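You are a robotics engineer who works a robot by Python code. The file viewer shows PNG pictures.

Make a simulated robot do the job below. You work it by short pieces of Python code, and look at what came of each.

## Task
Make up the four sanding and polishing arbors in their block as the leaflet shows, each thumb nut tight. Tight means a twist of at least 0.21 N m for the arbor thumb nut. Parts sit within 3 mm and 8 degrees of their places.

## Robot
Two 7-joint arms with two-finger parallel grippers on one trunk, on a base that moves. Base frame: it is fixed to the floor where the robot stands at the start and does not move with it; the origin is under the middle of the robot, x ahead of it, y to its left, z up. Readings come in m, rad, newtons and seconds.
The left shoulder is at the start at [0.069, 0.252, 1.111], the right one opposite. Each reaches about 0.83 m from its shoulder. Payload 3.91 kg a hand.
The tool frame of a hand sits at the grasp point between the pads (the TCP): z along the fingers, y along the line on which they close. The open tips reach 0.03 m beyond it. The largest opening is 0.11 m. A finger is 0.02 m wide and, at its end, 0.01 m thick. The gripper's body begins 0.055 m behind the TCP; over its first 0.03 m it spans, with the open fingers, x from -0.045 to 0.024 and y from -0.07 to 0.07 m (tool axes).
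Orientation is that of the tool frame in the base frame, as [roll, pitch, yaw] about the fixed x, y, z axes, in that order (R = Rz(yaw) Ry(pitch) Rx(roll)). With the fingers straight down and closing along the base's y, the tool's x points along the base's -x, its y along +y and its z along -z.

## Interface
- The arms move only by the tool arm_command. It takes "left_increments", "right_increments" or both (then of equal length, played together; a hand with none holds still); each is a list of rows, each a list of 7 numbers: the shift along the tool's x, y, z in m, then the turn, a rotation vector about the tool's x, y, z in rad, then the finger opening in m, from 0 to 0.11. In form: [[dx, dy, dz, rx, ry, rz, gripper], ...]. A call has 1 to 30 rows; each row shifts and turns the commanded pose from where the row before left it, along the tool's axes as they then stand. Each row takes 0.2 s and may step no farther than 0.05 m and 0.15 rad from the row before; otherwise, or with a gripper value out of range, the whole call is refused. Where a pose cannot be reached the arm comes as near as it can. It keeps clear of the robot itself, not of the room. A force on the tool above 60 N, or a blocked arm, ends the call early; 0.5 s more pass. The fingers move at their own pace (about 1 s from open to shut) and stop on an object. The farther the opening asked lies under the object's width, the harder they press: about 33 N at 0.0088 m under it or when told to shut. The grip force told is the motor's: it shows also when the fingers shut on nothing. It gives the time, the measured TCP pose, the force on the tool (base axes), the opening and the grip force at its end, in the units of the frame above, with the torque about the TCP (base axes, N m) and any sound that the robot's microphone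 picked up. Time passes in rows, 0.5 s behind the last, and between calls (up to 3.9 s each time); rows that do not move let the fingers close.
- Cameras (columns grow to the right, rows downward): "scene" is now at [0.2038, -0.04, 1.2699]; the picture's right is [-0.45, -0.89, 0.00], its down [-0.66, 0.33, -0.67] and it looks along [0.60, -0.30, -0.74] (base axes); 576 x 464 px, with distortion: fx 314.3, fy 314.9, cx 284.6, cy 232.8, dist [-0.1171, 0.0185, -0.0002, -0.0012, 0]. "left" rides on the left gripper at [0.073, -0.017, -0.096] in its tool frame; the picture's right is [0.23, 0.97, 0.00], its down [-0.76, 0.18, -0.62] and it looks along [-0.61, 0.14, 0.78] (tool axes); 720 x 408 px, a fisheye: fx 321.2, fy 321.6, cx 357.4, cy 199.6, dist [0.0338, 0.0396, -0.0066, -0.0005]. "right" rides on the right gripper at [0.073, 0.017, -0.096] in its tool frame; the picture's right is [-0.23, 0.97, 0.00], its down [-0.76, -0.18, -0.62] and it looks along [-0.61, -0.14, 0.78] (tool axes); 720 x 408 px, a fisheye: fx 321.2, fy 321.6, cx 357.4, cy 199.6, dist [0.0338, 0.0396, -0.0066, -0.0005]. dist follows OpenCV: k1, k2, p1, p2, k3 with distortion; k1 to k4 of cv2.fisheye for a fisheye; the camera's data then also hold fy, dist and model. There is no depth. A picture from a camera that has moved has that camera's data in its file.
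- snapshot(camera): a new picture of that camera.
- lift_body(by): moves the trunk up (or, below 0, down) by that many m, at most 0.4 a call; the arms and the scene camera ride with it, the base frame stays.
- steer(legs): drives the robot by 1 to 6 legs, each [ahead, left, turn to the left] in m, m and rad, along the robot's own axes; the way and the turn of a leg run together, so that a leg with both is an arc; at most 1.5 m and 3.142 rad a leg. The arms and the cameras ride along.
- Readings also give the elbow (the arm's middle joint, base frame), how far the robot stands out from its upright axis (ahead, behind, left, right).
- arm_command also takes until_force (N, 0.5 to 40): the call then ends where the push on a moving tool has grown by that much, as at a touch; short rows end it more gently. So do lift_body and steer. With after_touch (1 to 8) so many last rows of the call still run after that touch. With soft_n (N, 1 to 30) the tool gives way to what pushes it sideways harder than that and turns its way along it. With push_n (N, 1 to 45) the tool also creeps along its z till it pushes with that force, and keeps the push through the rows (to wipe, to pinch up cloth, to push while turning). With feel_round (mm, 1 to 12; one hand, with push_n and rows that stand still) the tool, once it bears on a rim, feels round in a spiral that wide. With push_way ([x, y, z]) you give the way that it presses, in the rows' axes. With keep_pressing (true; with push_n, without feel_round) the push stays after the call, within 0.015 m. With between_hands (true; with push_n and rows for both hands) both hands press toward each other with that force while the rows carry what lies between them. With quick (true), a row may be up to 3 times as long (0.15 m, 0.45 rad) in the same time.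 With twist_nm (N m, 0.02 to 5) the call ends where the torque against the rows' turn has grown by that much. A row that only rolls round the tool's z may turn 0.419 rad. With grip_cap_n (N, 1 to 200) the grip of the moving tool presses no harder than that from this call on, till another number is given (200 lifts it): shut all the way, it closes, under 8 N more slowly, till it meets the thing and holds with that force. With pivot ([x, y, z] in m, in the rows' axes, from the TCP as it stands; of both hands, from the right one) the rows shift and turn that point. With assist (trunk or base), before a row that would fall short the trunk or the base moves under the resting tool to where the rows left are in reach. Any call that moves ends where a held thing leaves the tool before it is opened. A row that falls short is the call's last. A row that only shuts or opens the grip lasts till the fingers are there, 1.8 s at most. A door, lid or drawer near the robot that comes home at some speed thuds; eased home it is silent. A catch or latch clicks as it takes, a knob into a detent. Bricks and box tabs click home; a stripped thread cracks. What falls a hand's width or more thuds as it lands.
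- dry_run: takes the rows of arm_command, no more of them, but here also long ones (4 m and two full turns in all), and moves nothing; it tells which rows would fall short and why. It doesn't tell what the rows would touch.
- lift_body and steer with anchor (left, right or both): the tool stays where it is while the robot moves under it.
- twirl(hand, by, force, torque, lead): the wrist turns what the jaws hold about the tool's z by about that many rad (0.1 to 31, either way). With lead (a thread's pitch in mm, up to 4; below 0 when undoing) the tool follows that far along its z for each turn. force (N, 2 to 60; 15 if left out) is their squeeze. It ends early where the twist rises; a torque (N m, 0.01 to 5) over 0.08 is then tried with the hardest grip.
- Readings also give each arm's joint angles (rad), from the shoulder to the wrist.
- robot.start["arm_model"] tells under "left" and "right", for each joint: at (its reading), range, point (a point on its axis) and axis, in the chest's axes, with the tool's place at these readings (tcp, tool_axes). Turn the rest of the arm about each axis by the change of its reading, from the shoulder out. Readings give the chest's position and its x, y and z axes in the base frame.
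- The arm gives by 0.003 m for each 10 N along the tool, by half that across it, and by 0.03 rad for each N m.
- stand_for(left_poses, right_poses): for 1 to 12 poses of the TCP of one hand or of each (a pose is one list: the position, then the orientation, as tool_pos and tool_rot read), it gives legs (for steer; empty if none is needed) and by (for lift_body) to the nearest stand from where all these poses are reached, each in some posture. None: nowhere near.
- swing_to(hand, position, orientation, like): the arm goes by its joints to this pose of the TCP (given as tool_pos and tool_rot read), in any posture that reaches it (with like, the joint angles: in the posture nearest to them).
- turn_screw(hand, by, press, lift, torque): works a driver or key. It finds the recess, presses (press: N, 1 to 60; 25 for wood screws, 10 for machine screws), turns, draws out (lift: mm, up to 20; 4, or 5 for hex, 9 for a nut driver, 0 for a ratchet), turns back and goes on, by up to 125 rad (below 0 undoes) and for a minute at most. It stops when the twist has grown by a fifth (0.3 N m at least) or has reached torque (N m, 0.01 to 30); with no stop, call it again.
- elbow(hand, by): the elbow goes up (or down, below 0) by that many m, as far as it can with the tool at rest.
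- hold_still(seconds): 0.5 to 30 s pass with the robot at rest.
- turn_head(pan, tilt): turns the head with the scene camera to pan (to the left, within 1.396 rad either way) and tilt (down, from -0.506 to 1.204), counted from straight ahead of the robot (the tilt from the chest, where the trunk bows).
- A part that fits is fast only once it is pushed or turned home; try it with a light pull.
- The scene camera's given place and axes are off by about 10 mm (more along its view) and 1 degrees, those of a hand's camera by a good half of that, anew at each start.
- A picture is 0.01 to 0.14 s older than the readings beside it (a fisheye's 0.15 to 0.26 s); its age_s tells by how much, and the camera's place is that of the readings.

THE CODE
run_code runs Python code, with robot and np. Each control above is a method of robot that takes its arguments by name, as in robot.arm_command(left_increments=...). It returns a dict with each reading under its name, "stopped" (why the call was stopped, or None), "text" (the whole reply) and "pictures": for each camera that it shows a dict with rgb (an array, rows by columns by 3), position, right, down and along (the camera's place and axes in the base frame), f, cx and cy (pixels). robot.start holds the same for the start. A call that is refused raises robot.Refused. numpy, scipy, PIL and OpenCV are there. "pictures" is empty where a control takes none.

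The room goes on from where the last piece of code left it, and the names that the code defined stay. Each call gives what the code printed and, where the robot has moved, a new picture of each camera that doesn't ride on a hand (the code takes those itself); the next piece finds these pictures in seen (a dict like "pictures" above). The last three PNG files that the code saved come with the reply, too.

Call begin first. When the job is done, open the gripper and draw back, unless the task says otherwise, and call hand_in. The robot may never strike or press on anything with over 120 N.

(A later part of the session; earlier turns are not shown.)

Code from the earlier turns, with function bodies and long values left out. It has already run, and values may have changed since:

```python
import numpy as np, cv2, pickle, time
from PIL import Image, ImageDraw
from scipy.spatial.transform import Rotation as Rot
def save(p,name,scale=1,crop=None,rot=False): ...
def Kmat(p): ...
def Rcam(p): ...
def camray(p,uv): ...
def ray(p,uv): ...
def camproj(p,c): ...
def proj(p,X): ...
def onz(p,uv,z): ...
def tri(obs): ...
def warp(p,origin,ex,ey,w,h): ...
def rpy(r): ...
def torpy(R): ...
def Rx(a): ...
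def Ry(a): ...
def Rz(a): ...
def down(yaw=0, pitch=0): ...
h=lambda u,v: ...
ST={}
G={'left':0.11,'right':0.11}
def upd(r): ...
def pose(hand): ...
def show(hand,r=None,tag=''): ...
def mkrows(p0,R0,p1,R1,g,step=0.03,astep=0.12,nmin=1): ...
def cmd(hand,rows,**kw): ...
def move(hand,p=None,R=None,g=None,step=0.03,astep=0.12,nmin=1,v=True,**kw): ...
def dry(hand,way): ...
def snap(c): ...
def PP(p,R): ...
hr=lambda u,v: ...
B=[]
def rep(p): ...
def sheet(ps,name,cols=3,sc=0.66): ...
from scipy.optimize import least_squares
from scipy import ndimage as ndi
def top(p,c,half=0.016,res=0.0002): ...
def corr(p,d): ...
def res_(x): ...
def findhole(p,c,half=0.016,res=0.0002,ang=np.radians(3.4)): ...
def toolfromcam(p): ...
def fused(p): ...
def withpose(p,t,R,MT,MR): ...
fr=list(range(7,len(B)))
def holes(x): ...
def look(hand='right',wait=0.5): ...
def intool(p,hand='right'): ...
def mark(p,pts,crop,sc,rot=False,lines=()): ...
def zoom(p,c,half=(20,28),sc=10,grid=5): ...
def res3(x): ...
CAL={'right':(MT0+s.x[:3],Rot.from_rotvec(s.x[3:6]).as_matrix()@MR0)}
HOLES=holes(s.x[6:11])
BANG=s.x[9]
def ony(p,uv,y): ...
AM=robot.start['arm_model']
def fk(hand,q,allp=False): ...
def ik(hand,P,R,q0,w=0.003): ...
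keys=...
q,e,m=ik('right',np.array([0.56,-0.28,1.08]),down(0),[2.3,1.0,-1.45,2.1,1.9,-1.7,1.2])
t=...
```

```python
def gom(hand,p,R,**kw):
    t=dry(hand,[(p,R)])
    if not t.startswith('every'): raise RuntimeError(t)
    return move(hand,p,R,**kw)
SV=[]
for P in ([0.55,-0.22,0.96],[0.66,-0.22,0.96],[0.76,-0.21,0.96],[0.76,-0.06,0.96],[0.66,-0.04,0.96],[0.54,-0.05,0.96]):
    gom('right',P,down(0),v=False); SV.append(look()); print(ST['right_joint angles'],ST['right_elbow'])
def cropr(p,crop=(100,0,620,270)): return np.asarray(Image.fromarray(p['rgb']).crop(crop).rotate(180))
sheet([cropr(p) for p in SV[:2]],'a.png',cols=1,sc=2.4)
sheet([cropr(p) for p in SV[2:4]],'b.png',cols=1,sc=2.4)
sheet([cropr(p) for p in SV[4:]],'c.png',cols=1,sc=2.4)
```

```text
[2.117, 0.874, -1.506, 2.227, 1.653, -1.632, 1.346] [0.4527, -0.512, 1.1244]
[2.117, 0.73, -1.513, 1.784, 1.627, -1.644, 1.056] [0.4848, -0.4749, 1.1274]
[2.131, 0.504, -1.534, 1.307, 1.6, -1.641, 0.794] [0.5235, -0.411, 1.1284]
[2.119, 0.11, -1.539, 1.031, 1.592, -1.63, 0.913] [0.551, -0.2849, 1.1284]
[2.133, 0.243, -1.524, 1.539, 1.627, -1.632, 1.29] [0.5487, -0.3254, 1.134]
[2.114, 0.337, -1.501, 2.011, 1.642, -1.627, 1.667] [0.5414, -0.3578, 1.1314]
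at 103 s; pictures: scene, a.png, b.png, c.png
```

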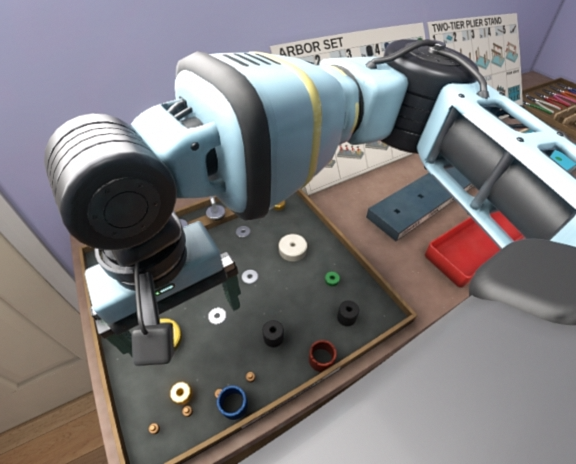

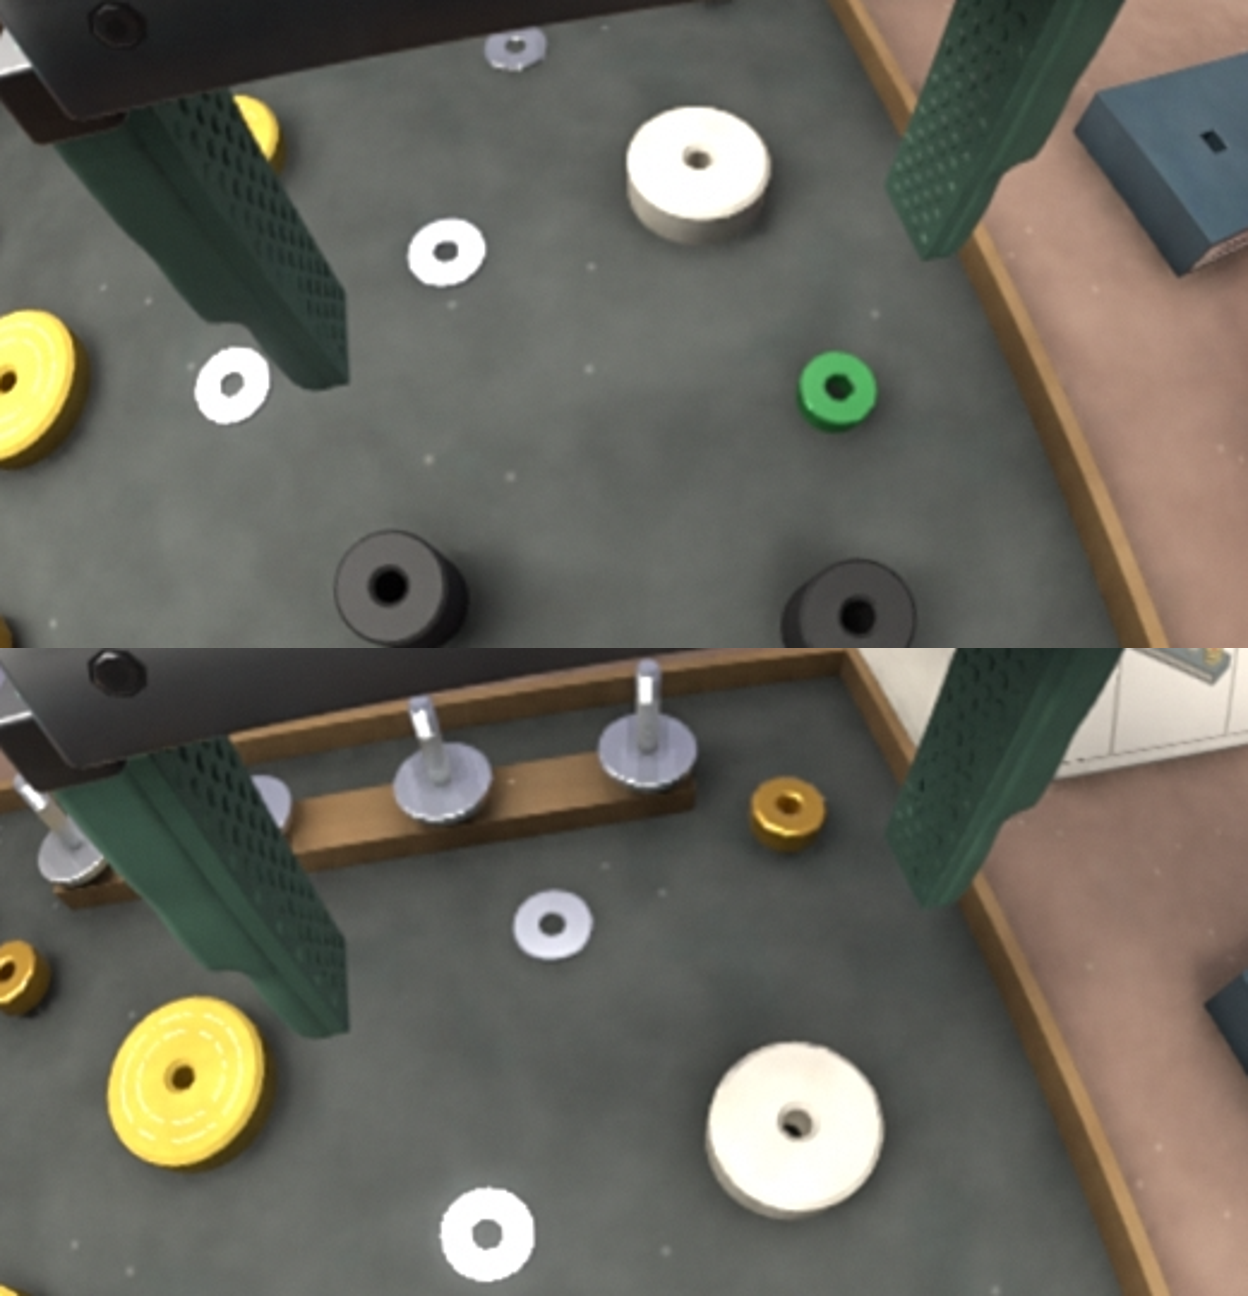

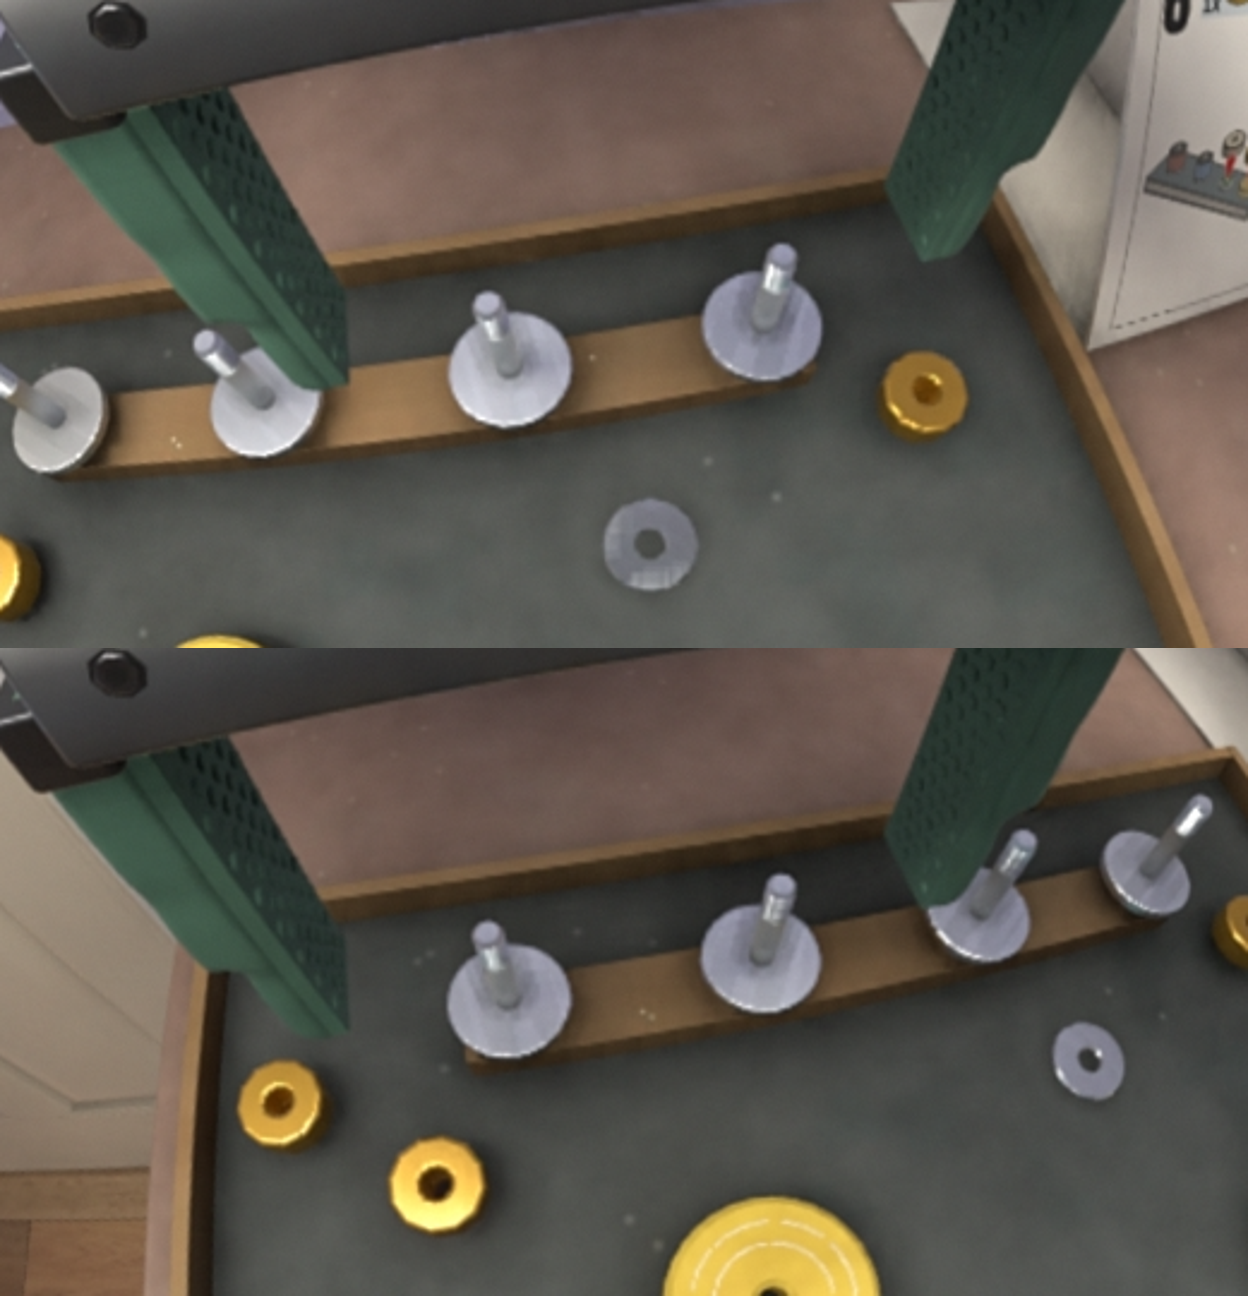

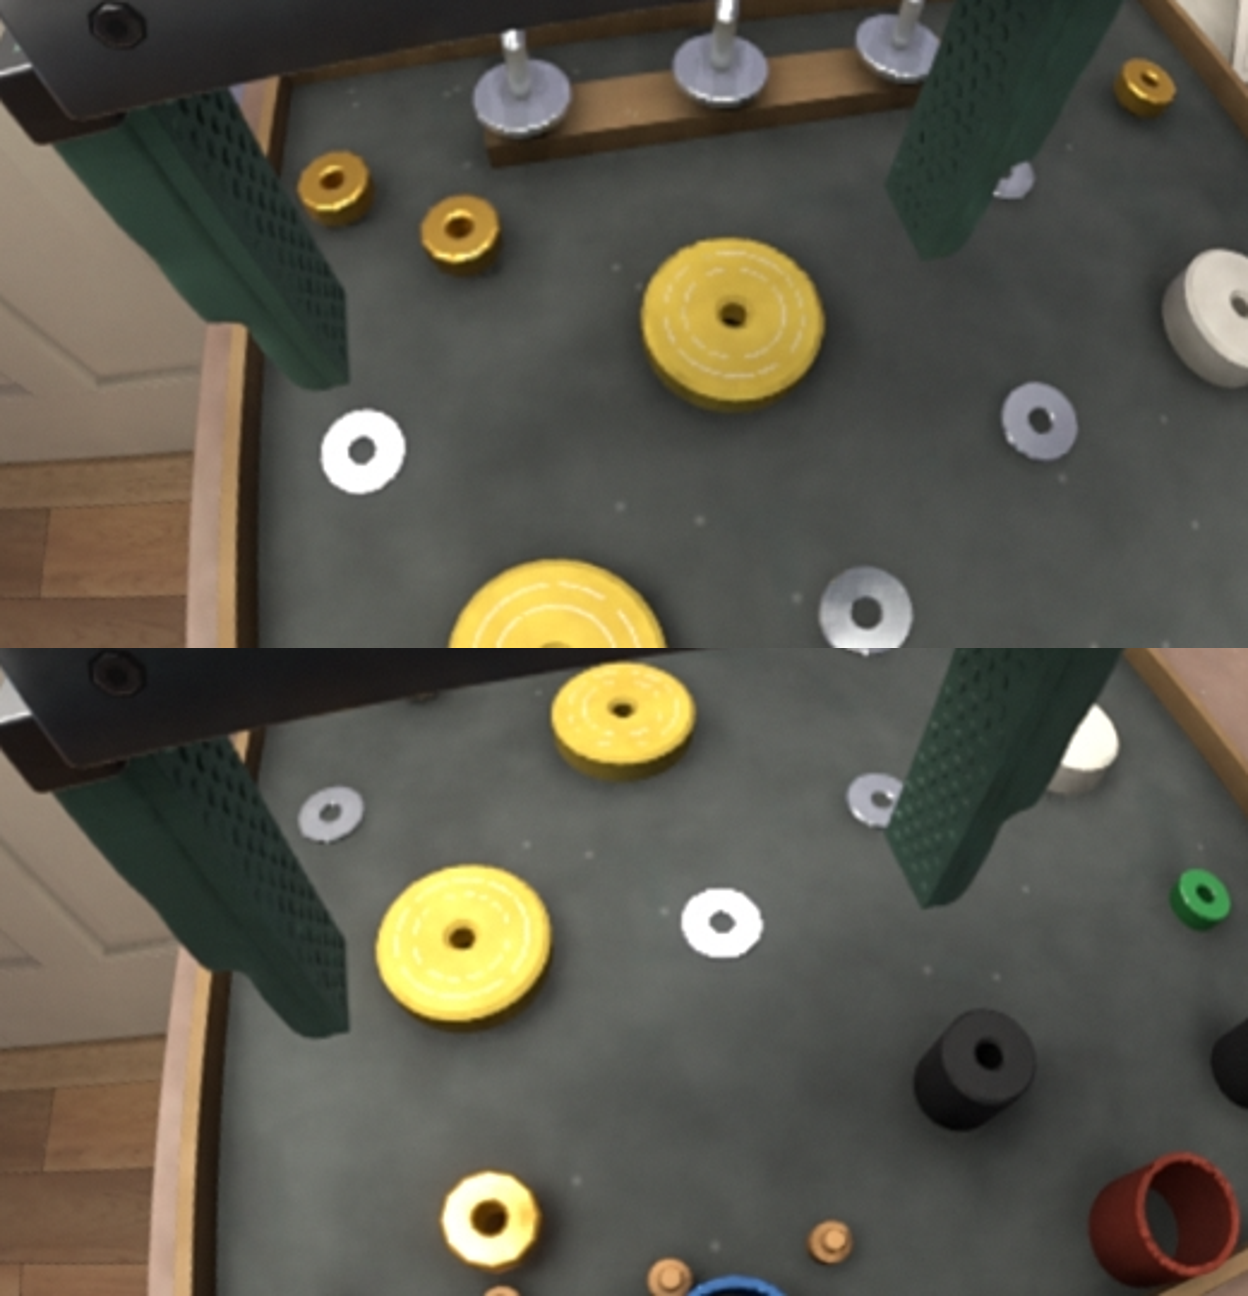

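```python
cs=lambda u,v:(619.5-u/2.4,269.5-(v%648)/2.4)
M={'white':[(0,697,158),(1,796,1124)],'green':[(0,838,387),(5,1204,893)],'w_mid':[(0,446,251),(1,487,1234),(4,1040,420),(5,881,799)],'w_near':[(0,232,384),(4,866,612),(5,722,922)],
'w_far':[(0,516,45),(1,552,924),(2,650,544),(3,1090,1060)],'w_left':[(4,362,450),(5,331,812)],'y_far':[(1,181,1077),(4,733,314),(5,622,709)],'y_near':[(0,6,380),(5,461,937)],
'drumL':[(0,388,585),(5,989,1053)],'n_right':[(1,789,805),(2,927,388),(4,1149,77)],'n_left':[(3,278,1101),(4,331,180)],'n_left2':[(1,5,971),(3,436,1183),(4,459,226)],
'tip4':[(1,649,666),(2,783,254),(3,1202,803)],'tip3':[(1,421,704),(2,488,303),(3,1024,839)],'tip2':[(2,206,342),(3,782,885)],'fl4':[(1,648,750),(2,763,326),(3,1146,872)],'fl3':[(1,443,781),(2,510,367),(3,980,917)],'fl2':[(2,266,402),(3,761,958),(4,720,69)],'fl1':[(2,59,419),(3,509,999),(4,522,96)]}
PT={}
for k,o in M.items():
    X,e=tri([(SV[i],cs(u,v)) for i,u,v in o]); PT[k]=X; print(k,X,[x.tolist() for x in e])
print('drumR',onz(SV[0],cs(857,615),PT['drumL'][2]),'n_near',onz(SV[5],cs(490,1217),PT['n_left'][2]),'tip1',onz(SV[3],cs(488,933),PT['tip2'][2]))
print('rack',onz(SV[3],cs(467,1062),0.838),onz(SV[2],cs(815,368),0.838))
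def tv(p,c,half,res=0.0002): return top(p,c,half,res)
sheet([tv(SV[2],PT['fl3'],.03),tv(SV[2],PT['n_right'],.03),tv(SV[1],PT['w_mid'],.03),tv(SV[1],PT['white'],.03),tv(SV[0],PT['green'],.03),tv(SV[0],PT['drumL'],.03),tv(SV[4],PT['y_far'],.03),tv(SV[3],PT['n_left2'],.03)],'a.png',cols=4,sc=1)
```

```text
white [ 0.6377 -0.2604  0.8446] [[-0.3, 0.1], [0.4, -0.1]]
green [ 0.5492 -0.2803  0.8361] [[0.3, 1.0], [-0.3, -0.8]]
w_mid [ 0.6308 -0.1688  0.8285] [[-0.4, 1.1], [0.5, 0.2], [0.2, -0.8], [-0.2, -0.4]]
w_near [ 0.5932 -0.0906  0.8289] [[-0.4, 1.3], [0.4, -1.3], [-0.2, -0.2]]
w_far [ 0.729  -0.2071  0.8281] [[-0.6, 0.3], [-0.0, 0.5], [0.5, -0.2], [0.3, -0.7]]
w_left [0.6749 0.0442 0.8294] [[0.8, -0.1], [-0.6, 0.0]]
y_far [ 0.6912 -0.0782  0.8402] [[0.3, 0.3], [0.5, -0.1], [-0.7, -0.2]]
y_near [ 0.6002 -0.0036  0.8406] [[0.1, 0.5], [-0.1, -0.6]]
drumL [ 0.5159 -0.1463  0.856 ] [[0.2, 1.1], [-0.4, -0.9]]
n_right [ 0.749  -0.2993  0.8426] [[-0.1, 1.3], [0.2, -0.4], [-0.1, -0.8]]
n_left [0.7745 0.0481 0.8409] [[0.1, 0.0], [-0.1, -0.0]]
n_left2 [0.7423 0.0021 0.8429] [[-0.2, 0.3], [0.1, -0.5], [0.1, 0.0]]
tip4 [ 0.7809 -0.2546  0.8897] [[-0.1, 0.3], [0.2, 0.2], [0.0, -0.4]]
tip3 [ 0.7842 -0.1786  0.889 ] [[-0.1, 1.1], [-0.2, -0.2], [0.4, -1.1]]
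tip2 [ 0.7868 -0.1028  0.8904] [[0.1, 0.4], [-0.1, -0.4]]
fl4 [ 0.7803 -0.2545  0.8499] [[-0.3, 0.6], [0.3, 0.3], [0.0, -0.9]]
fl3 [ 0.7828 -0.1785  0.8508] [[-0.1, 0.1], [-0.1, -1.2], [0.3, 0.9]]
fl2 [ 0.7865 -0.1028  0.8501] [[-0.1, 0.5], [0.0, -0.7], [0.0, 0.2]]
fl1 [ 0.7901 -0.0271  0.8504] [[-0.3, 0.1], [-0.1, -0.7], [0.3, 0.5]]
drumR [ 0.4823 -0.2571  0.856 ] n_near [ 0.5108 -0.0002  0.8409] tip1 [ 0.7901 -0.0272  0.8904]
rack [ 0.7786 -0.0107  0.838 ] [ 0.7671 -0.2694  0.838 ]
at 103 s; pictures: a.png
```

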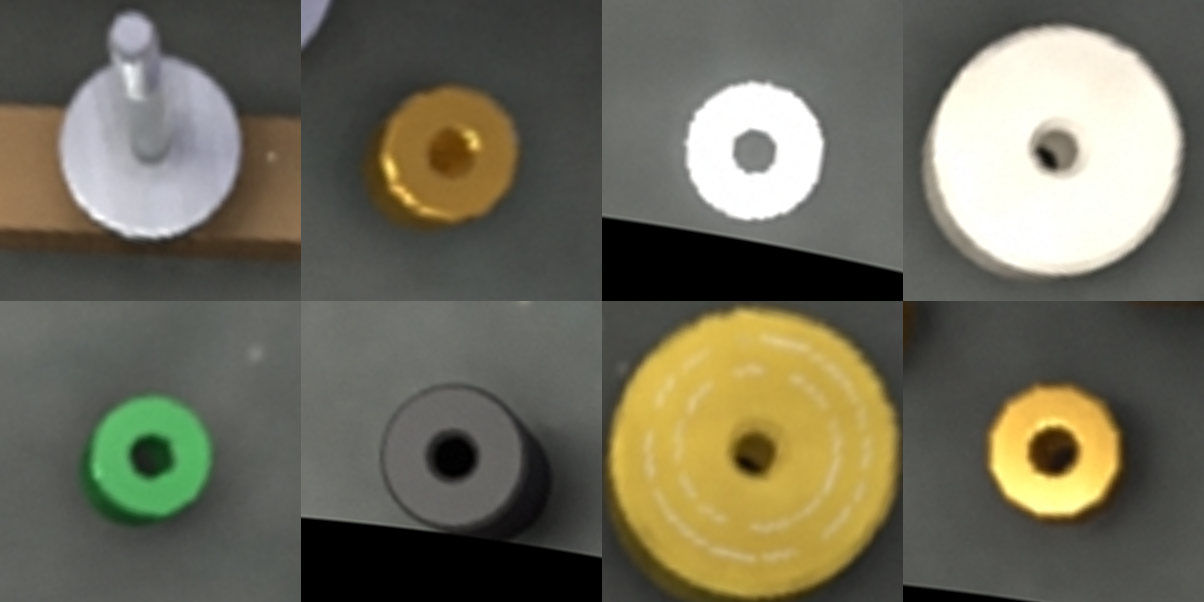

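```python
lib3=r'''
def edges(p,c,r,angs,d,N=np.array([0,0,1.]),sign=0,ch=None):
    rgb=p.get('_f')
    if rgb is None: rgb=p['_f']=np.asarray(p['rgb']).astype(float)
    e1=np.cross([0,1.,0],N); e1/=np.linalg.norm(e1); e2=np.cross(N,e1)
    t=np.arange(-d,d+1e-9,0.0001); out=[]
    for a in angs:
        aa=a+np.linspace(-1,1,5)*0.0004/r
        u=np.cos(aa)[:,None]*e1+np.sin(aa)[:,None]*e2
        pts=np.asarray(c)+(r+t)[:,None,None]*u[None]
        q=proj(p,pts.reshape(-1,3))
        if q[:,1].min()<1 or q[:,0].min()<1 or q[:,0].max()>718: continue
        v=np.stack([ndi.map_coordinates(rgb[...,k],[q[:,1],q[:,0]],order=1).reshape(len(t),-1).mean(1) for k in range(3)],1)
        gv=ndi.gaussian_filter1d(v,2.0,axis=0,order=1,mode='nearest')
        g=np.linalg.norm(gv,axis=1) if sign==0 else sign*(gv@(np.ones(3)/1.73 if ch is None else np.asarray(ch,float)))
        k=int(np.argmax(g))
        if k<2 or k>len(t)-3 or g[k]<0.6: continue
        lo,hi=max(0,k-5),min(len(t),k+6); w=np.clip(g[lo:hi]-0.5*g[k],0,None); tt=(t[lo:hi]*w).sum()/w.sum()
        out.append(proj(p,np.asarray(c)+(r+tt)*u[2]))
    return np.array(out).reshape(-1,2)
def circ(c,r,n=48): 
    a=np.linspace(0,2*np.pi,n+1); return np.asarray(c)+r*np.c_[np.cos(a),np.sin(a),0*a]
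def fitc(p,c,r,free='r',d=(0.003,0.0015,0.001),arc=(0,360),sign=0,ch=None,v=True):
    c=np.array(c,float); arcs=[arc] if np.ndim(arc)==1 else arc
    angs=np.radians(np.concatenate([np.arange(a,b,4) for a,b in arcs]))
    for dd in d:
        E=edges(p,c,r,angs,dd,sign=sign,ch=ch)
        def f(x):
            z=c[2]+(x[2] if free=='z' else 0); rr=r+(x[2] if free=='r' else 0); X=onz(p,E,z)
            return np.r_[np.hypot(X[:,0]-x[0],X[:,1]-x[1])-rr,x[2]*0.01]
        s=least_squares(f,[c[0],c[1],0],loss='cauchy',f_scale=0.0002,x_scale=1e-3)
        c[:2]=s.x[:2]
        if free=='z': c[2]+=s.x[2]
        if free=='r': r+=s.x[2]
    inl=np.abs(s.fun[:-1])<0.0003
    if v: print('  circle',c,'r %.4f'%r,'inl',inl.sum(),'/',len(angs),'rms %.2f mm'%(s.fun[:-1][inl].std()*1e3))
    p['E']=E
    return c,r
def view(p,c,lines=(),pts=(),half=70,sc=5,E=False):
    u,v=proj(p,np.asarray(c,float)); crop=(int(u-half),int(v-half),int(u-half)+2*half,int(v-half)+2*half)
    pts=list(pts)+(list(onz(p,p['E'],c[2])) if E else [])
    return mark(p,pts,crop,sc,True,lines)
def T(p,X):
    t,R=p['T']; return (np.asarray(X)-t)@R
def Tb(p,x):
    t,R=p['T']; return t+np.asarray(x)@R.T
def rel(hand,d,R0=None,R1=None,g=None,step=0.02,astep=0.1,nmin=1,v=True,**kw):
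    # shift by d (base axes) from where the tool stands; R0 best estimate of the present orientation
    R0=pose(hand)[1] if R0 is None else R0; R1=R0 if R1 is None else R1
    rows=mkrows(np.zeros(3),R0,np.asarray(d,float),R1,G[hand] if g is None else g,step,astep,nmin)
    r=cmd(hand,rows,**kw)
    if v or r['stopped']: show(hand,r)
    return r
def grip(hand,g,**kw):
    r=cmd(hand,[[0,0,0,0,0,0,g]],**kw); show(hand,r,'grip'); return r
'''
open('lib3.py','w').write(lib3); exec(lib3)
RA=down(-2.5)
gom('right',[0.70,-0.18,0.97],RA,g=0.05,v=False)
gom('right',[0.7805,-0.2545,0.935],RA)
p=look(); c,r=fitc(p,[0.7803,-0.2545,0.850],0.018); c2,r2=fitc(p,[0.7805,-0.2545,0.890],0.0035,d=(0.002,0.001))
print(T(p,c),T(p,c2),p['T'])
Image.fromarray(view(p,c+[0,0,0.01],[circ(c,r),circ(c2,r2)],half=70,sc=7)).save('a.png')
```

```text
t 106.6 pos [0.7829, -0.2577, 0.9365] rot [-3.138, -0.002, 3.104] F [0.8, -0.3, -0.4] T [0.01, 0.01, 0.0] w 0.0505 gf 0.0  
  circle [ 0.7812 -0.2553  0.85  ] r 0.0182 inl 80 / 90 rms 0.10 mm
  circle [ 0.7804 -0.255   0.89  ] r 0.0039 inl 86 / 90 rms 0.10 mm
[0.0018 0.002  0.0868] [0.0026 0.0021 0.0468] (array([ 0.7827, -0.2571,  0.9368]), array([[-0.9992,  0.0402,  0.0027],
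       [ 0.0402,  0.9992, -0.0031],
       [-0.0028, -0.003 , -1.    ]]))
at 107 s; pictures: scene, a.png
```

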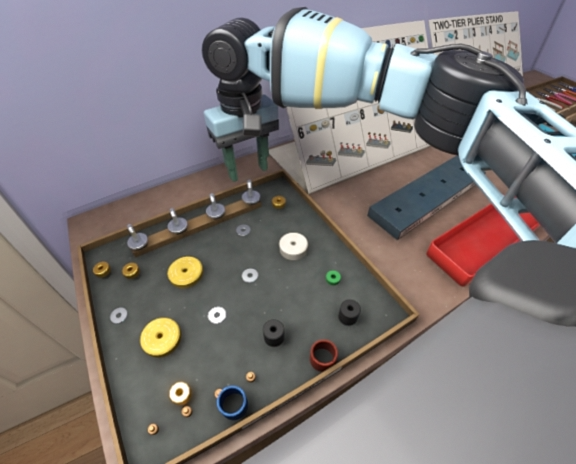

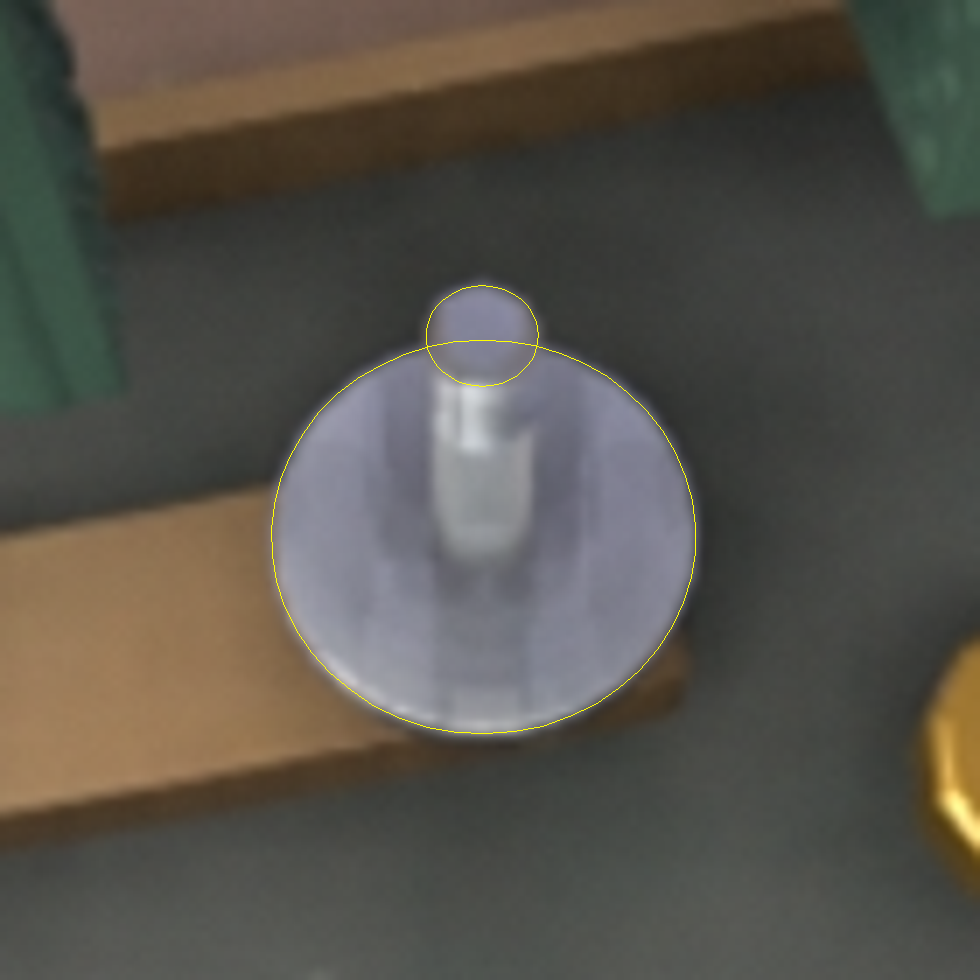

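```python
def goto(p,target,R1=None,**kw):
    t,R=p['T']; return rel('right',np.asarray(target)-t,R,R1,**kw)
cx=(c+c2)/2
goto(p,[cx[0],cx[1],0.905],RA,step=0.01)
p=look(); c,r=fitc(p,c,0.018); c2,r2=fitc(p,c2,0.0039,d=(0.002,0.001)); print(T(p,c),T(p,c2),p['T'][0])
cx=(c+c2)/2
goto(p,[cx[0],cx[1],0.886],RA,step=0.005,g=0.05)
p=look(); c,r=fitc(p,c,0.018); c2,r2=fitc(p,c2,0.0039,d=(0.002,0.001)); print(T(p,c),T(p,c2),p['T'])
Image.fromarray(view(p,c+[0,0,0.01],[circ(c,r),circ(c2,r2)],half=90,sc=5)).save('a.png')
```

```text
t 108.2 pos [0.7805, -0.255, 0.9044] rot [-3.142, -0.005, 3.101] F [-0.1, -0.4, 0.1] T [0.02, -0.02, -0.01] w 0.0505 gf 0.1  
  circle [ 0.7811 -0.2551  0.85  ] r 0.0182 inl 84 / 90 rms 0.09 mm
  circle [ 0.7801 -0.2547  0.89  ] r 0.0039 inl 70 / 90 rms 0.14 mm
[-0.0012 -0.0006  0.0552] [ 0.     -0.0002  0.0152] [ 0.7802 -0.2545  0.9052]
 t 109.9 pos [0.7803, -0.2541, 0.8861] rot [3.138, 0.004, 3.093] F [-0.6, 0.5, 0.2] T [0.03, 0.0, -0.03] w 0.0505 gf 0.0  
  circle [ 0.7804 -0.2542  0.85  ] r 0.0182 inl 86 / 90 rms 0.09 mm
  circle [ 0.7792 -0.2539  0.89  ] r 0.0040 inl 76 / 90 rms 0.12 mm
[ 0.0002 -0.0007  0.0359] [ 0.0013 -0.0003 -0.0041] (array([ 0.7805, -0.2537,  0.8859]), array([[-0.9988,  0.0498,  0.0038],
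       [ 0.0498,  0.9988,  0.0037],
       [-0.0037,  0.0039, -1.    ]]))
at 110 s; pictures: scene, a.png
```

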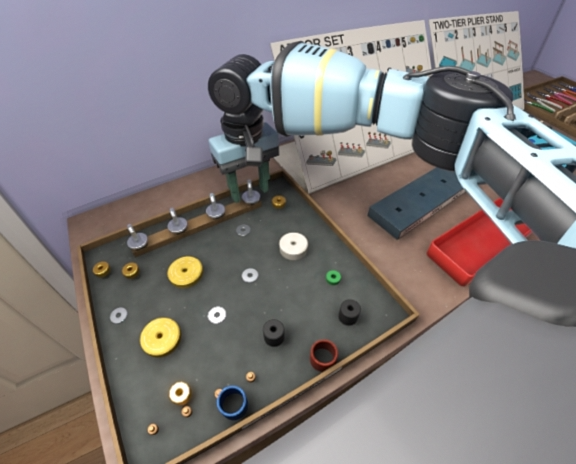

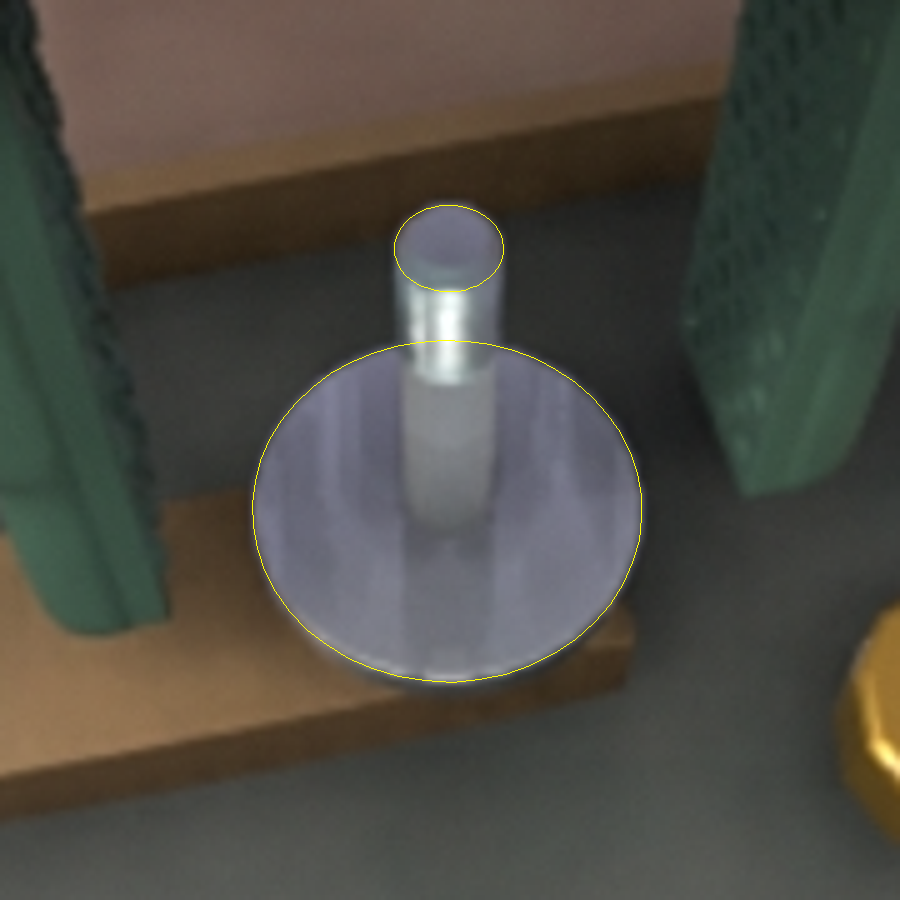

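```python
rel('right',[0,-0.0005,0],p['T'][1],RA,g=0.02)
grip('right',0.0,grip_cap_n=25)
p=look(); pg=p; show('right')
rel('right',[0,0,0.012],p['T'][1],step=0.003)
rel('right',[0,0,0.03],step=0.01)
p=look(); show('right')
sheet([view(pg,Tb(pg,[0,0,0.03]),half=100,sc=3.5),view(p,Tb(p,[0,0,0.03]),half=100,sc=3.5)],'a.png',cols=2,sc=1)
```

```text
t 111.1 pos [0.7799, -0.2543, 0.8859] rot [-3.14, -0.001, 3.099] F [-0.4, -0.4, -0.8] T [-0.03, 0.02, -0.02] w 0.0205 gf 0.0  
grip t 112.1 pos [0.7798, -0.2543, 0.8858] rot [-3.14, -0.001, 3.099] F [-0.3, -0.1, 0.7] T [0.02, -0.03, -0.02] w 0.007 gf 27.0  
 t 112.6 pos [0.7798, -0.2543, 0.8858] rot [-3.14, -0.001, 3.099] F [0.1, -0.9, -0.1] T [0.0, 0.04, 0.0] w 0.007 gf 25.9  
 t 113.7 pos [0.7809, -0.2537, 0.8977] rot [-3.14, -0.001, 3.099] F [1.1, -0.2, -1.2] T [0.03, 0.01, -0.01] w 0.007 gf 26.1  
 t 114.8 pos [0.7799, -0.2541, 0.9272] rot [-3.14, -0.001, 3.099] F [-0.3, 0.1, -1.0] T [-0.03, 0.0, 0.03] w 0.007 gf 25.3  
 t 115.3 pos [0.7799, -0.2542, 0.927] rot [-3.14, -0.001, 3.099] F [0.0, -0.4, -0.7] T [-0.01, 0.0, 0.0] w 0.007 gf 25.7
at 115 s; pictures: scene, a.png
```

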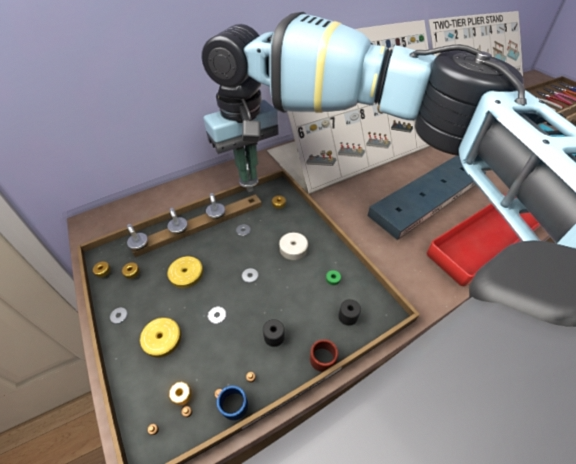

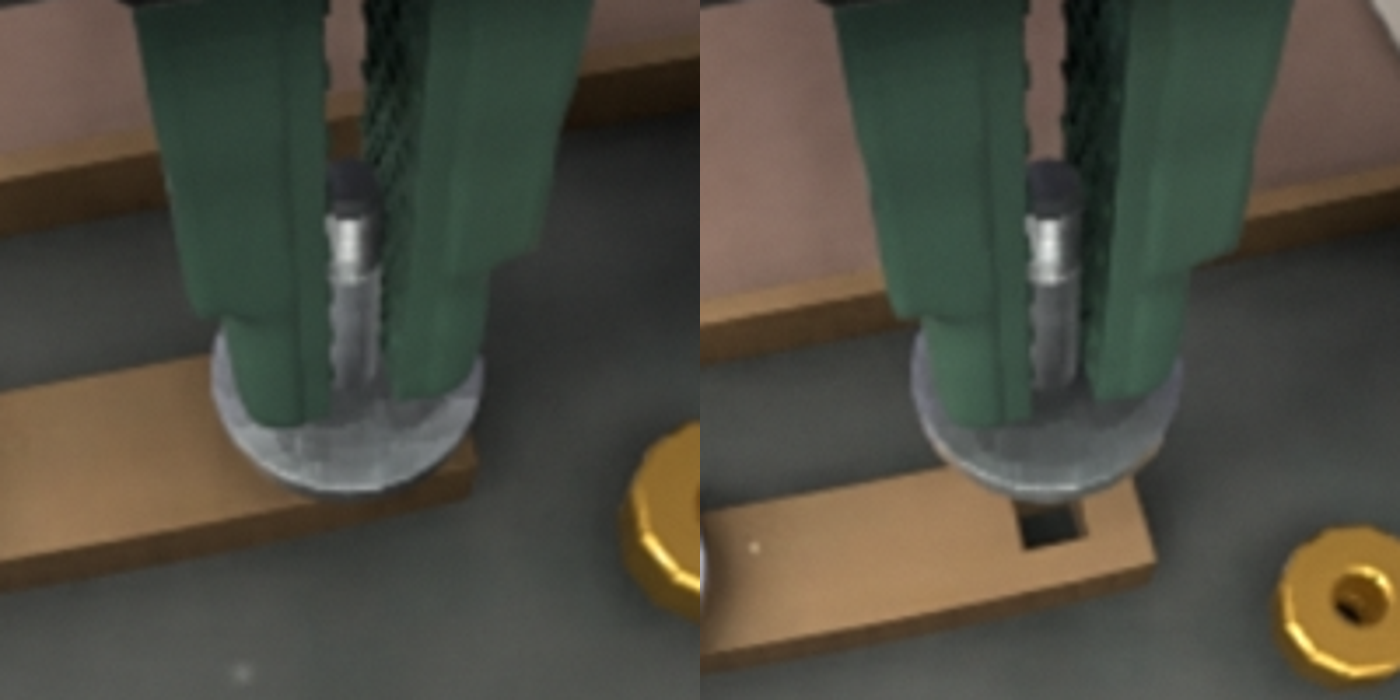

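```python
ca,ra=fitc(intool(p),[0,0,0.036],0.0182,free=None,arc=(-95,95),d=(0.001,0.001)); print('in hand',ca)
RB=down(np.degrees(BANG))
gom('right',[0.66,-0.33,0.975],down(0),v=False)
gom('right',[0.605,-0.69,0.975],RB,v=False)
gom('right',[HOLES[3][0],HOLES[3][1],0.955],RB)
p=look()
def holefix(p,js=range(4),v=True):
    o=[(j,findhole(p,HOLES[j])) for j in js]; o=[(j,f) for j,f in o if f]
    if v:
        for j,f in o: print('  hole',j,(f[2]-HOLES[j])*1e3,np.array(f[1])*1e3)
    return o
holefix(p); print(p['T']); save(p,'a.png',2,rot=True)
```

```text
circle [-0.0002 -0.0001  0.036 ] r 0.0182 inl 35 / 48 rms 0.10 mm
in hand [-0.0002 -0.0001  0.036 ]
 t 120.5 pos [0.606, -0.7065, 0.9548] rot [3.141, 0.002, -3.088] F [0.2, 0.1, -0.6] T [-0.01, 0.01, -0.01] w 0.007 gf 26.1  
  hole 0 [0.5799 1.0714 0.    ] [10.4342 10.3142]
  hole 1 [0.6444 0.4727 0.    ] [10.3211 10.5818]
  hole 2 [0.5659 0.1517 0.    ] [10.3378 10.5405]
  hole 3 [0.4996 0.0198 0.    ] [10.4717 10.1523]
(array([ 0.6063, -0.7054,  0.9554]), array([[-0.9986, -0.0536,  0.0021],
       [-0.0536,  0.9986,  0.    ],
       [-0.0021, -0.0001, -1.    ]]))
at 121 s; pictures: scene, a.png
```

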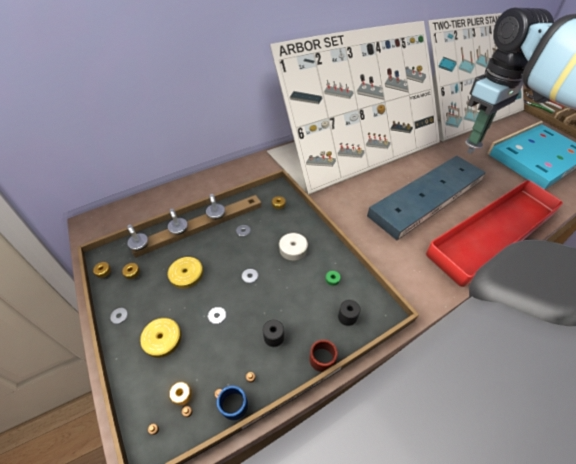

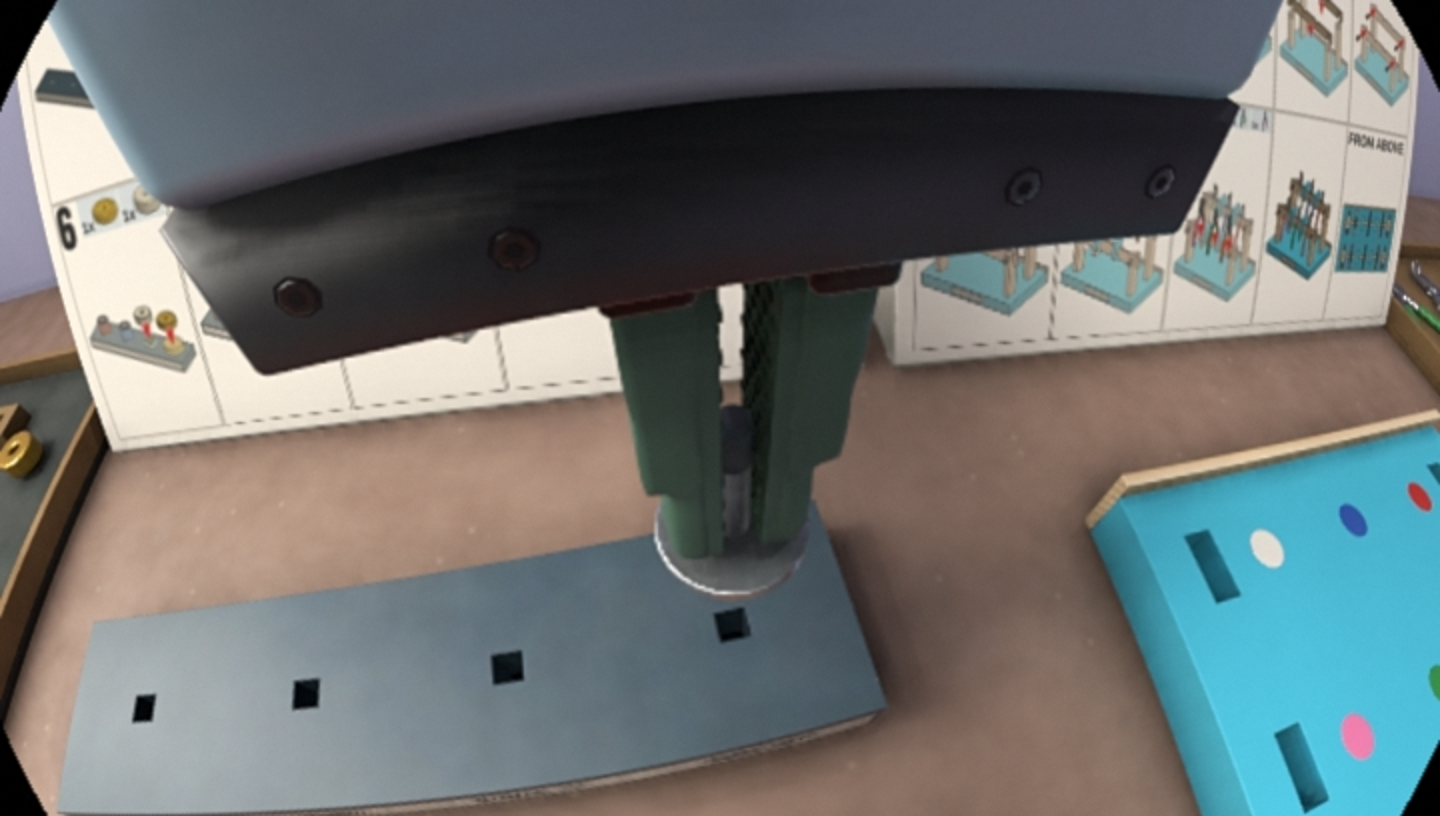

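```python
lib4=r'''
def bl(x,y,z=0):
    # block coordinates (x to the back, y to the left, from the middle of its top) to base
    return BC+np.stack(np.broadcast_arrays(x,y,z),-1)@Rz(BANG).T
def seg_edges(p,A,Bp,n,d,sp=0.004):
    rgb=p.get('_f')
    if rgb is None: rgb=p['_f']=np.asarray(p['rgb']).astype(float)
    L=np.linalg.norm(Bp-A); u=(Bp-A)/L; t=np.arange(-d,d+1e-9,0.0001); out=[]
    for s_ in np.linspace(0,L,max(2,int(L/sp)+1)):
        X=A+u*s_; pts=X+t[:,None,None]*n+np.linspace(-.001,.001,5)[None,:,None]*u
        q=proj(p,pts.reshape(-1,3))
        if q[:,1].min()<1 or q[:,0].min()<30 or q[:,0].max()>690 or q[:,1].max()>400: continue
        if occluded(p,q[[0,-1]]): continue
        v=np.stack([ndi.map_coordinates(rgb[...,k],[q[:,1],q[:,0]],order=1).reshape(len(t),-1).mean(1) for k in range(3)],1)
        g=np.linalg.norm(ndi.gaussian_filter1d(v,2.0,axis=0,order=1,mode='nearest'),axis=1); k=int(np.argmax(g))
        if k<3 or k>len(t)-4 or g[k]<1.0: continue
        lo,hi=max(0,k-6),min(len(t),k+7); w=np.clip(g[lo:hi]-0.5*g[k],0,None)
        out.append(proj(p,X+n*(t[lo:hi]*w).sum()/w.sum()))
    return np.array(out).reshape(-1,2)
def occluded(p,uv):
    m=p.get('_m')
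    if m is None:
        m=np.zeros((408,720),np.uint8); q=intool(p); w=p['w']/2
        cv2.fillPoly(m,[np.array([[60,408],[95,350],[125,275],[270,272],[430,252],[585,215],[632,210],[660,300],[720,408]])],1)
        for sy in(-1,1):
            pts=[[sx*0.012,sy*(w+k),z] for sx in(-1,1) for k,z in((-0.001,0.032),(0.012,0.032),(0.019,0.005),(-0.001,-0.055),(0.022,-0.055))]
            cv2.fillConvexPoly(m,cv2.convexHull(proj(q,pts).astype('int32')),1)
        if HELD:
            r,z0,z1=HELD; cv2.fillConvexPoly(m,cv2.convexHull(proj(q,np.r_[circ([0,0,z0],r+.002),circ([0,0,z1],r+.002)]).astype('int32')),1)
        p['_m']=m
    uv=np.clip(np.asarray(uv).astype(int),0,[719,407]); return m[uv[:,1],uv[:,0]].any()
HELD=None
FREE=[0,1,2,3]
def blocksegs():
    ex=Rz(BANG)[:,0]; ey=Rz(BANG)[:,1]; S=[]
    xb,xf,yl,yr=BDIM
    S.append((bl(xb,yr+.004),bl(xb,yl-.004),ex,'b')); S.append((bl(xf,yr+.004),bl(xf,yl-.004),-ex,'f'))
    S.append((bl(xf+.004,yl),bl(xb-.004,yl),ey,'l')); S.append((bl(xf+.004,yr),bl(xb-.004,yr),-ey,'r'))
    return S
def fixpose(p,v=True,useedges=True,extra=()):
    t0,R0=p['T']; q=p
    for d in (0.0025,0.001):
        H=[(HOLES[j],f[0]) for j in FREE for f in [findhole(q,HOLES[j])] if f and not occluded(q,proj(q,circ(HOLES[j],0.008,8)))]+list(extra)
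        E=[(A,n,seg_edges(q,A,Bp,n,d),nm) for A,Bp,n,nm in blocksegs()] if useedges else []
        E=[e for e in E if len(e[2])]
        def mk(x): return withpose(p,t0+x[:3],Rot.from_rotvec(x[3:]).as_matrix()@R0,*CAL['right'])
        def f(x):
            q=mk(x); r=[x[:3]/[0.0015,0.0015,0.0006],x[3:]/[0.0012,0.0012,0.002]]
            r+=[(proj(q,X)-uv)/0.12 for X,uv in H]
            for A,n,uv,nm in E:
                e=(onz(q,uv,A[2])-A)@n/0.00025; r.append(np.sign(e)*np.sqrt(np.log1p(e*e))*0.7)
            return np.concatenate(r)
        s=least_squares(f,np.zeros(6),x_scale=1e-3); q=mk(s.x)
    if v: print('  fix mm',np.round(s.x[:3]*1e3,2),'mrad',np.round(s.x[3:]*1e3,1),'holes',len(H),[np.round(proj(q,X)-uv,1).tolist() for X,uv in H],[(nm,len(uv),round(float(np.median((onz(q,uv,A[2])-A)@n))*1e3,2)) for A,n,uv,nm in E])
    return q
'''
open('lib4.py','w').write(lib4); exec(lib4)
BC=HOLES.mean(0); BDIM=None
q=fixpose(p,useedges=False)
for uv in [(94,623),(885,708),(815,503)]: print((onz(q,hr(*uv),BC[2])-BC)@Rz(BANG))
```

```text
fix mm [-0.35  0.16 -0.51] mrad [-1.6 -0.1  0.1] holes 4 [[-0.1, 0.0], [0.1, -0.1], [0.1, -0.0], [-0.1, 0.0]] []
[0.039 0.154 0.   ]
[-0.0401 -0.1539  0.    ]
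[ 0.0382 -0.1547  0.    ]
at 121 s; pictures: none, as the robot has not moved
```

```python
BDIM=[0.0395,-0.0395,0.154,-0.154]
acc={k:[] for k in 'bflr'}
for i in fr:
    pp=withpose(B[i],*fused(B[i]),*CAL['right']); pp['w']=0.11; q=fixpose(pp,v=False,useedges=False)
    for A,Bp,n,nm in blocksegs():
        e=seg_edges(q,A,Bp,n,0.002)
        if len(e)>8: acc[nm].append(round(float(np.median((onz(q,e,A[2])-A)@n))*1e3,2))
print(acc)
BDIM=[BDIM[0]+np.median(acc['b'])/1e3,BDIM[1]-np.median(acc['f'])/1e3,BDIM[2]+np.median(acc['l'])/1e3,BDIM[3]-np.median(acc['r'])/1e3]; print(BDIM)
HELD=(0.018,0.036,0.042)
q=fixpose(p)
def aim(q,tipx,target,R1,**kw):
    # move so that the tool point tipx comes to target, with orientation R1
    return goto(q,np.asarray(target)-R1@np.asarray(tipx),R1,**kw)
tip=np.array([ca[0],ca[1],0.0595])
aim(q,tip,HOLES[3]+[0,0,0.004],RB,step=0.01)
for k in range(3):
    p=look(); q=fixpose(p); e=(Tb(q,tip)-HOLES[3]); print('err mm',e*1e3,'rot',Rot.from_matrix(q['T'][1]@RB.T).as_rotvec())
    if k<2: aim(q,tip,HOLES[3]+[0,0,0.003],RB,v=False)
save(p,'a.png',2,rot=True)
```

```text
{'b': [0.34, 0.35, 0.3, 0.21, 0.07, 0.3, 0.3, 0.24, 0.33, 0.11, 0.13, 0.3, 0.23], 'f': [1.2, 1.13, 1.32, 0.21, 0.32, 0.18, 0.91, 0.37, 0.42, 1.63, 0.48, 0.32, 0.99], 'l': [0.46, 0.47, 0.3, 0.48, 0.51], 'r': [0.41, 0.36, 0.36, 0.65, 0.95, 0.8, 0.6]}
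[np.float64(0.0398), np.float64(-0.03998), np.float64(0.15447), np.float64(-0.1546)]
  fix mm [-0.49  0.24 -0.49] mrad [-2.1 -0.6 -0.4] holes 4 [[-0.1, 0.1], [0.1, -0.0], [0.0, 0.1], [-0.1, 0.2]] [('b', 60, -0.05), ('f', 40, -0.29), ('l', 14, 0.1), ('r', 15, 0.18)]
 t 122.3 pos [0.6069, -0.7062, 0.9112] rot [3.136, 0.005, -3.087] F [-0.8, -0.6, 0.3] T [-0.02, 0.0, 0.0] w 0.007 gf 25.8  
  fix mm [-0.06  1.06 -0.16] mrad [-1.  -0.7 -0.3] holes 3 [[-0.1, 0.2], [-0.0, 0.1], [0.0, 0.2]] [('b', 53, -0.03), ('f', 52, -0.19), ('r', 13, 0.14)]
err mm [0.2407 0.426  3.295 ] rot [ 0.0043 -0.007  -0.0035]
  fix mm [-0.19  0.02 -0.85] mrad [-0.7 -0.4 -1.3] holes 3 [[-0.1, 0.2], [0.0, 0.0], [-0.0, 0.2]] [('b', 53, 0.01), ('f', 59, -0.23), ('r', 13, 0.13)]
err mm [0.457  0.5012 2.6587] rot [0.0019 0.0044 0.0058]
  fix mm [-0.18  0.45 -1.13] mrad [-2.2 -0.8 -1.4] holes 3 [[-0.1, 0.2], [0.0, 0.0], [0.0, 0.1]] [('b', 52, -0.03), ('f', 57, -0.23), ('r', 13, 0.11)]
err mm [0.6353 0.3732 3.2824] rot [-0.0019 -0.0019 -0.0032]
at 125 s; pictures: scene, a.png
```

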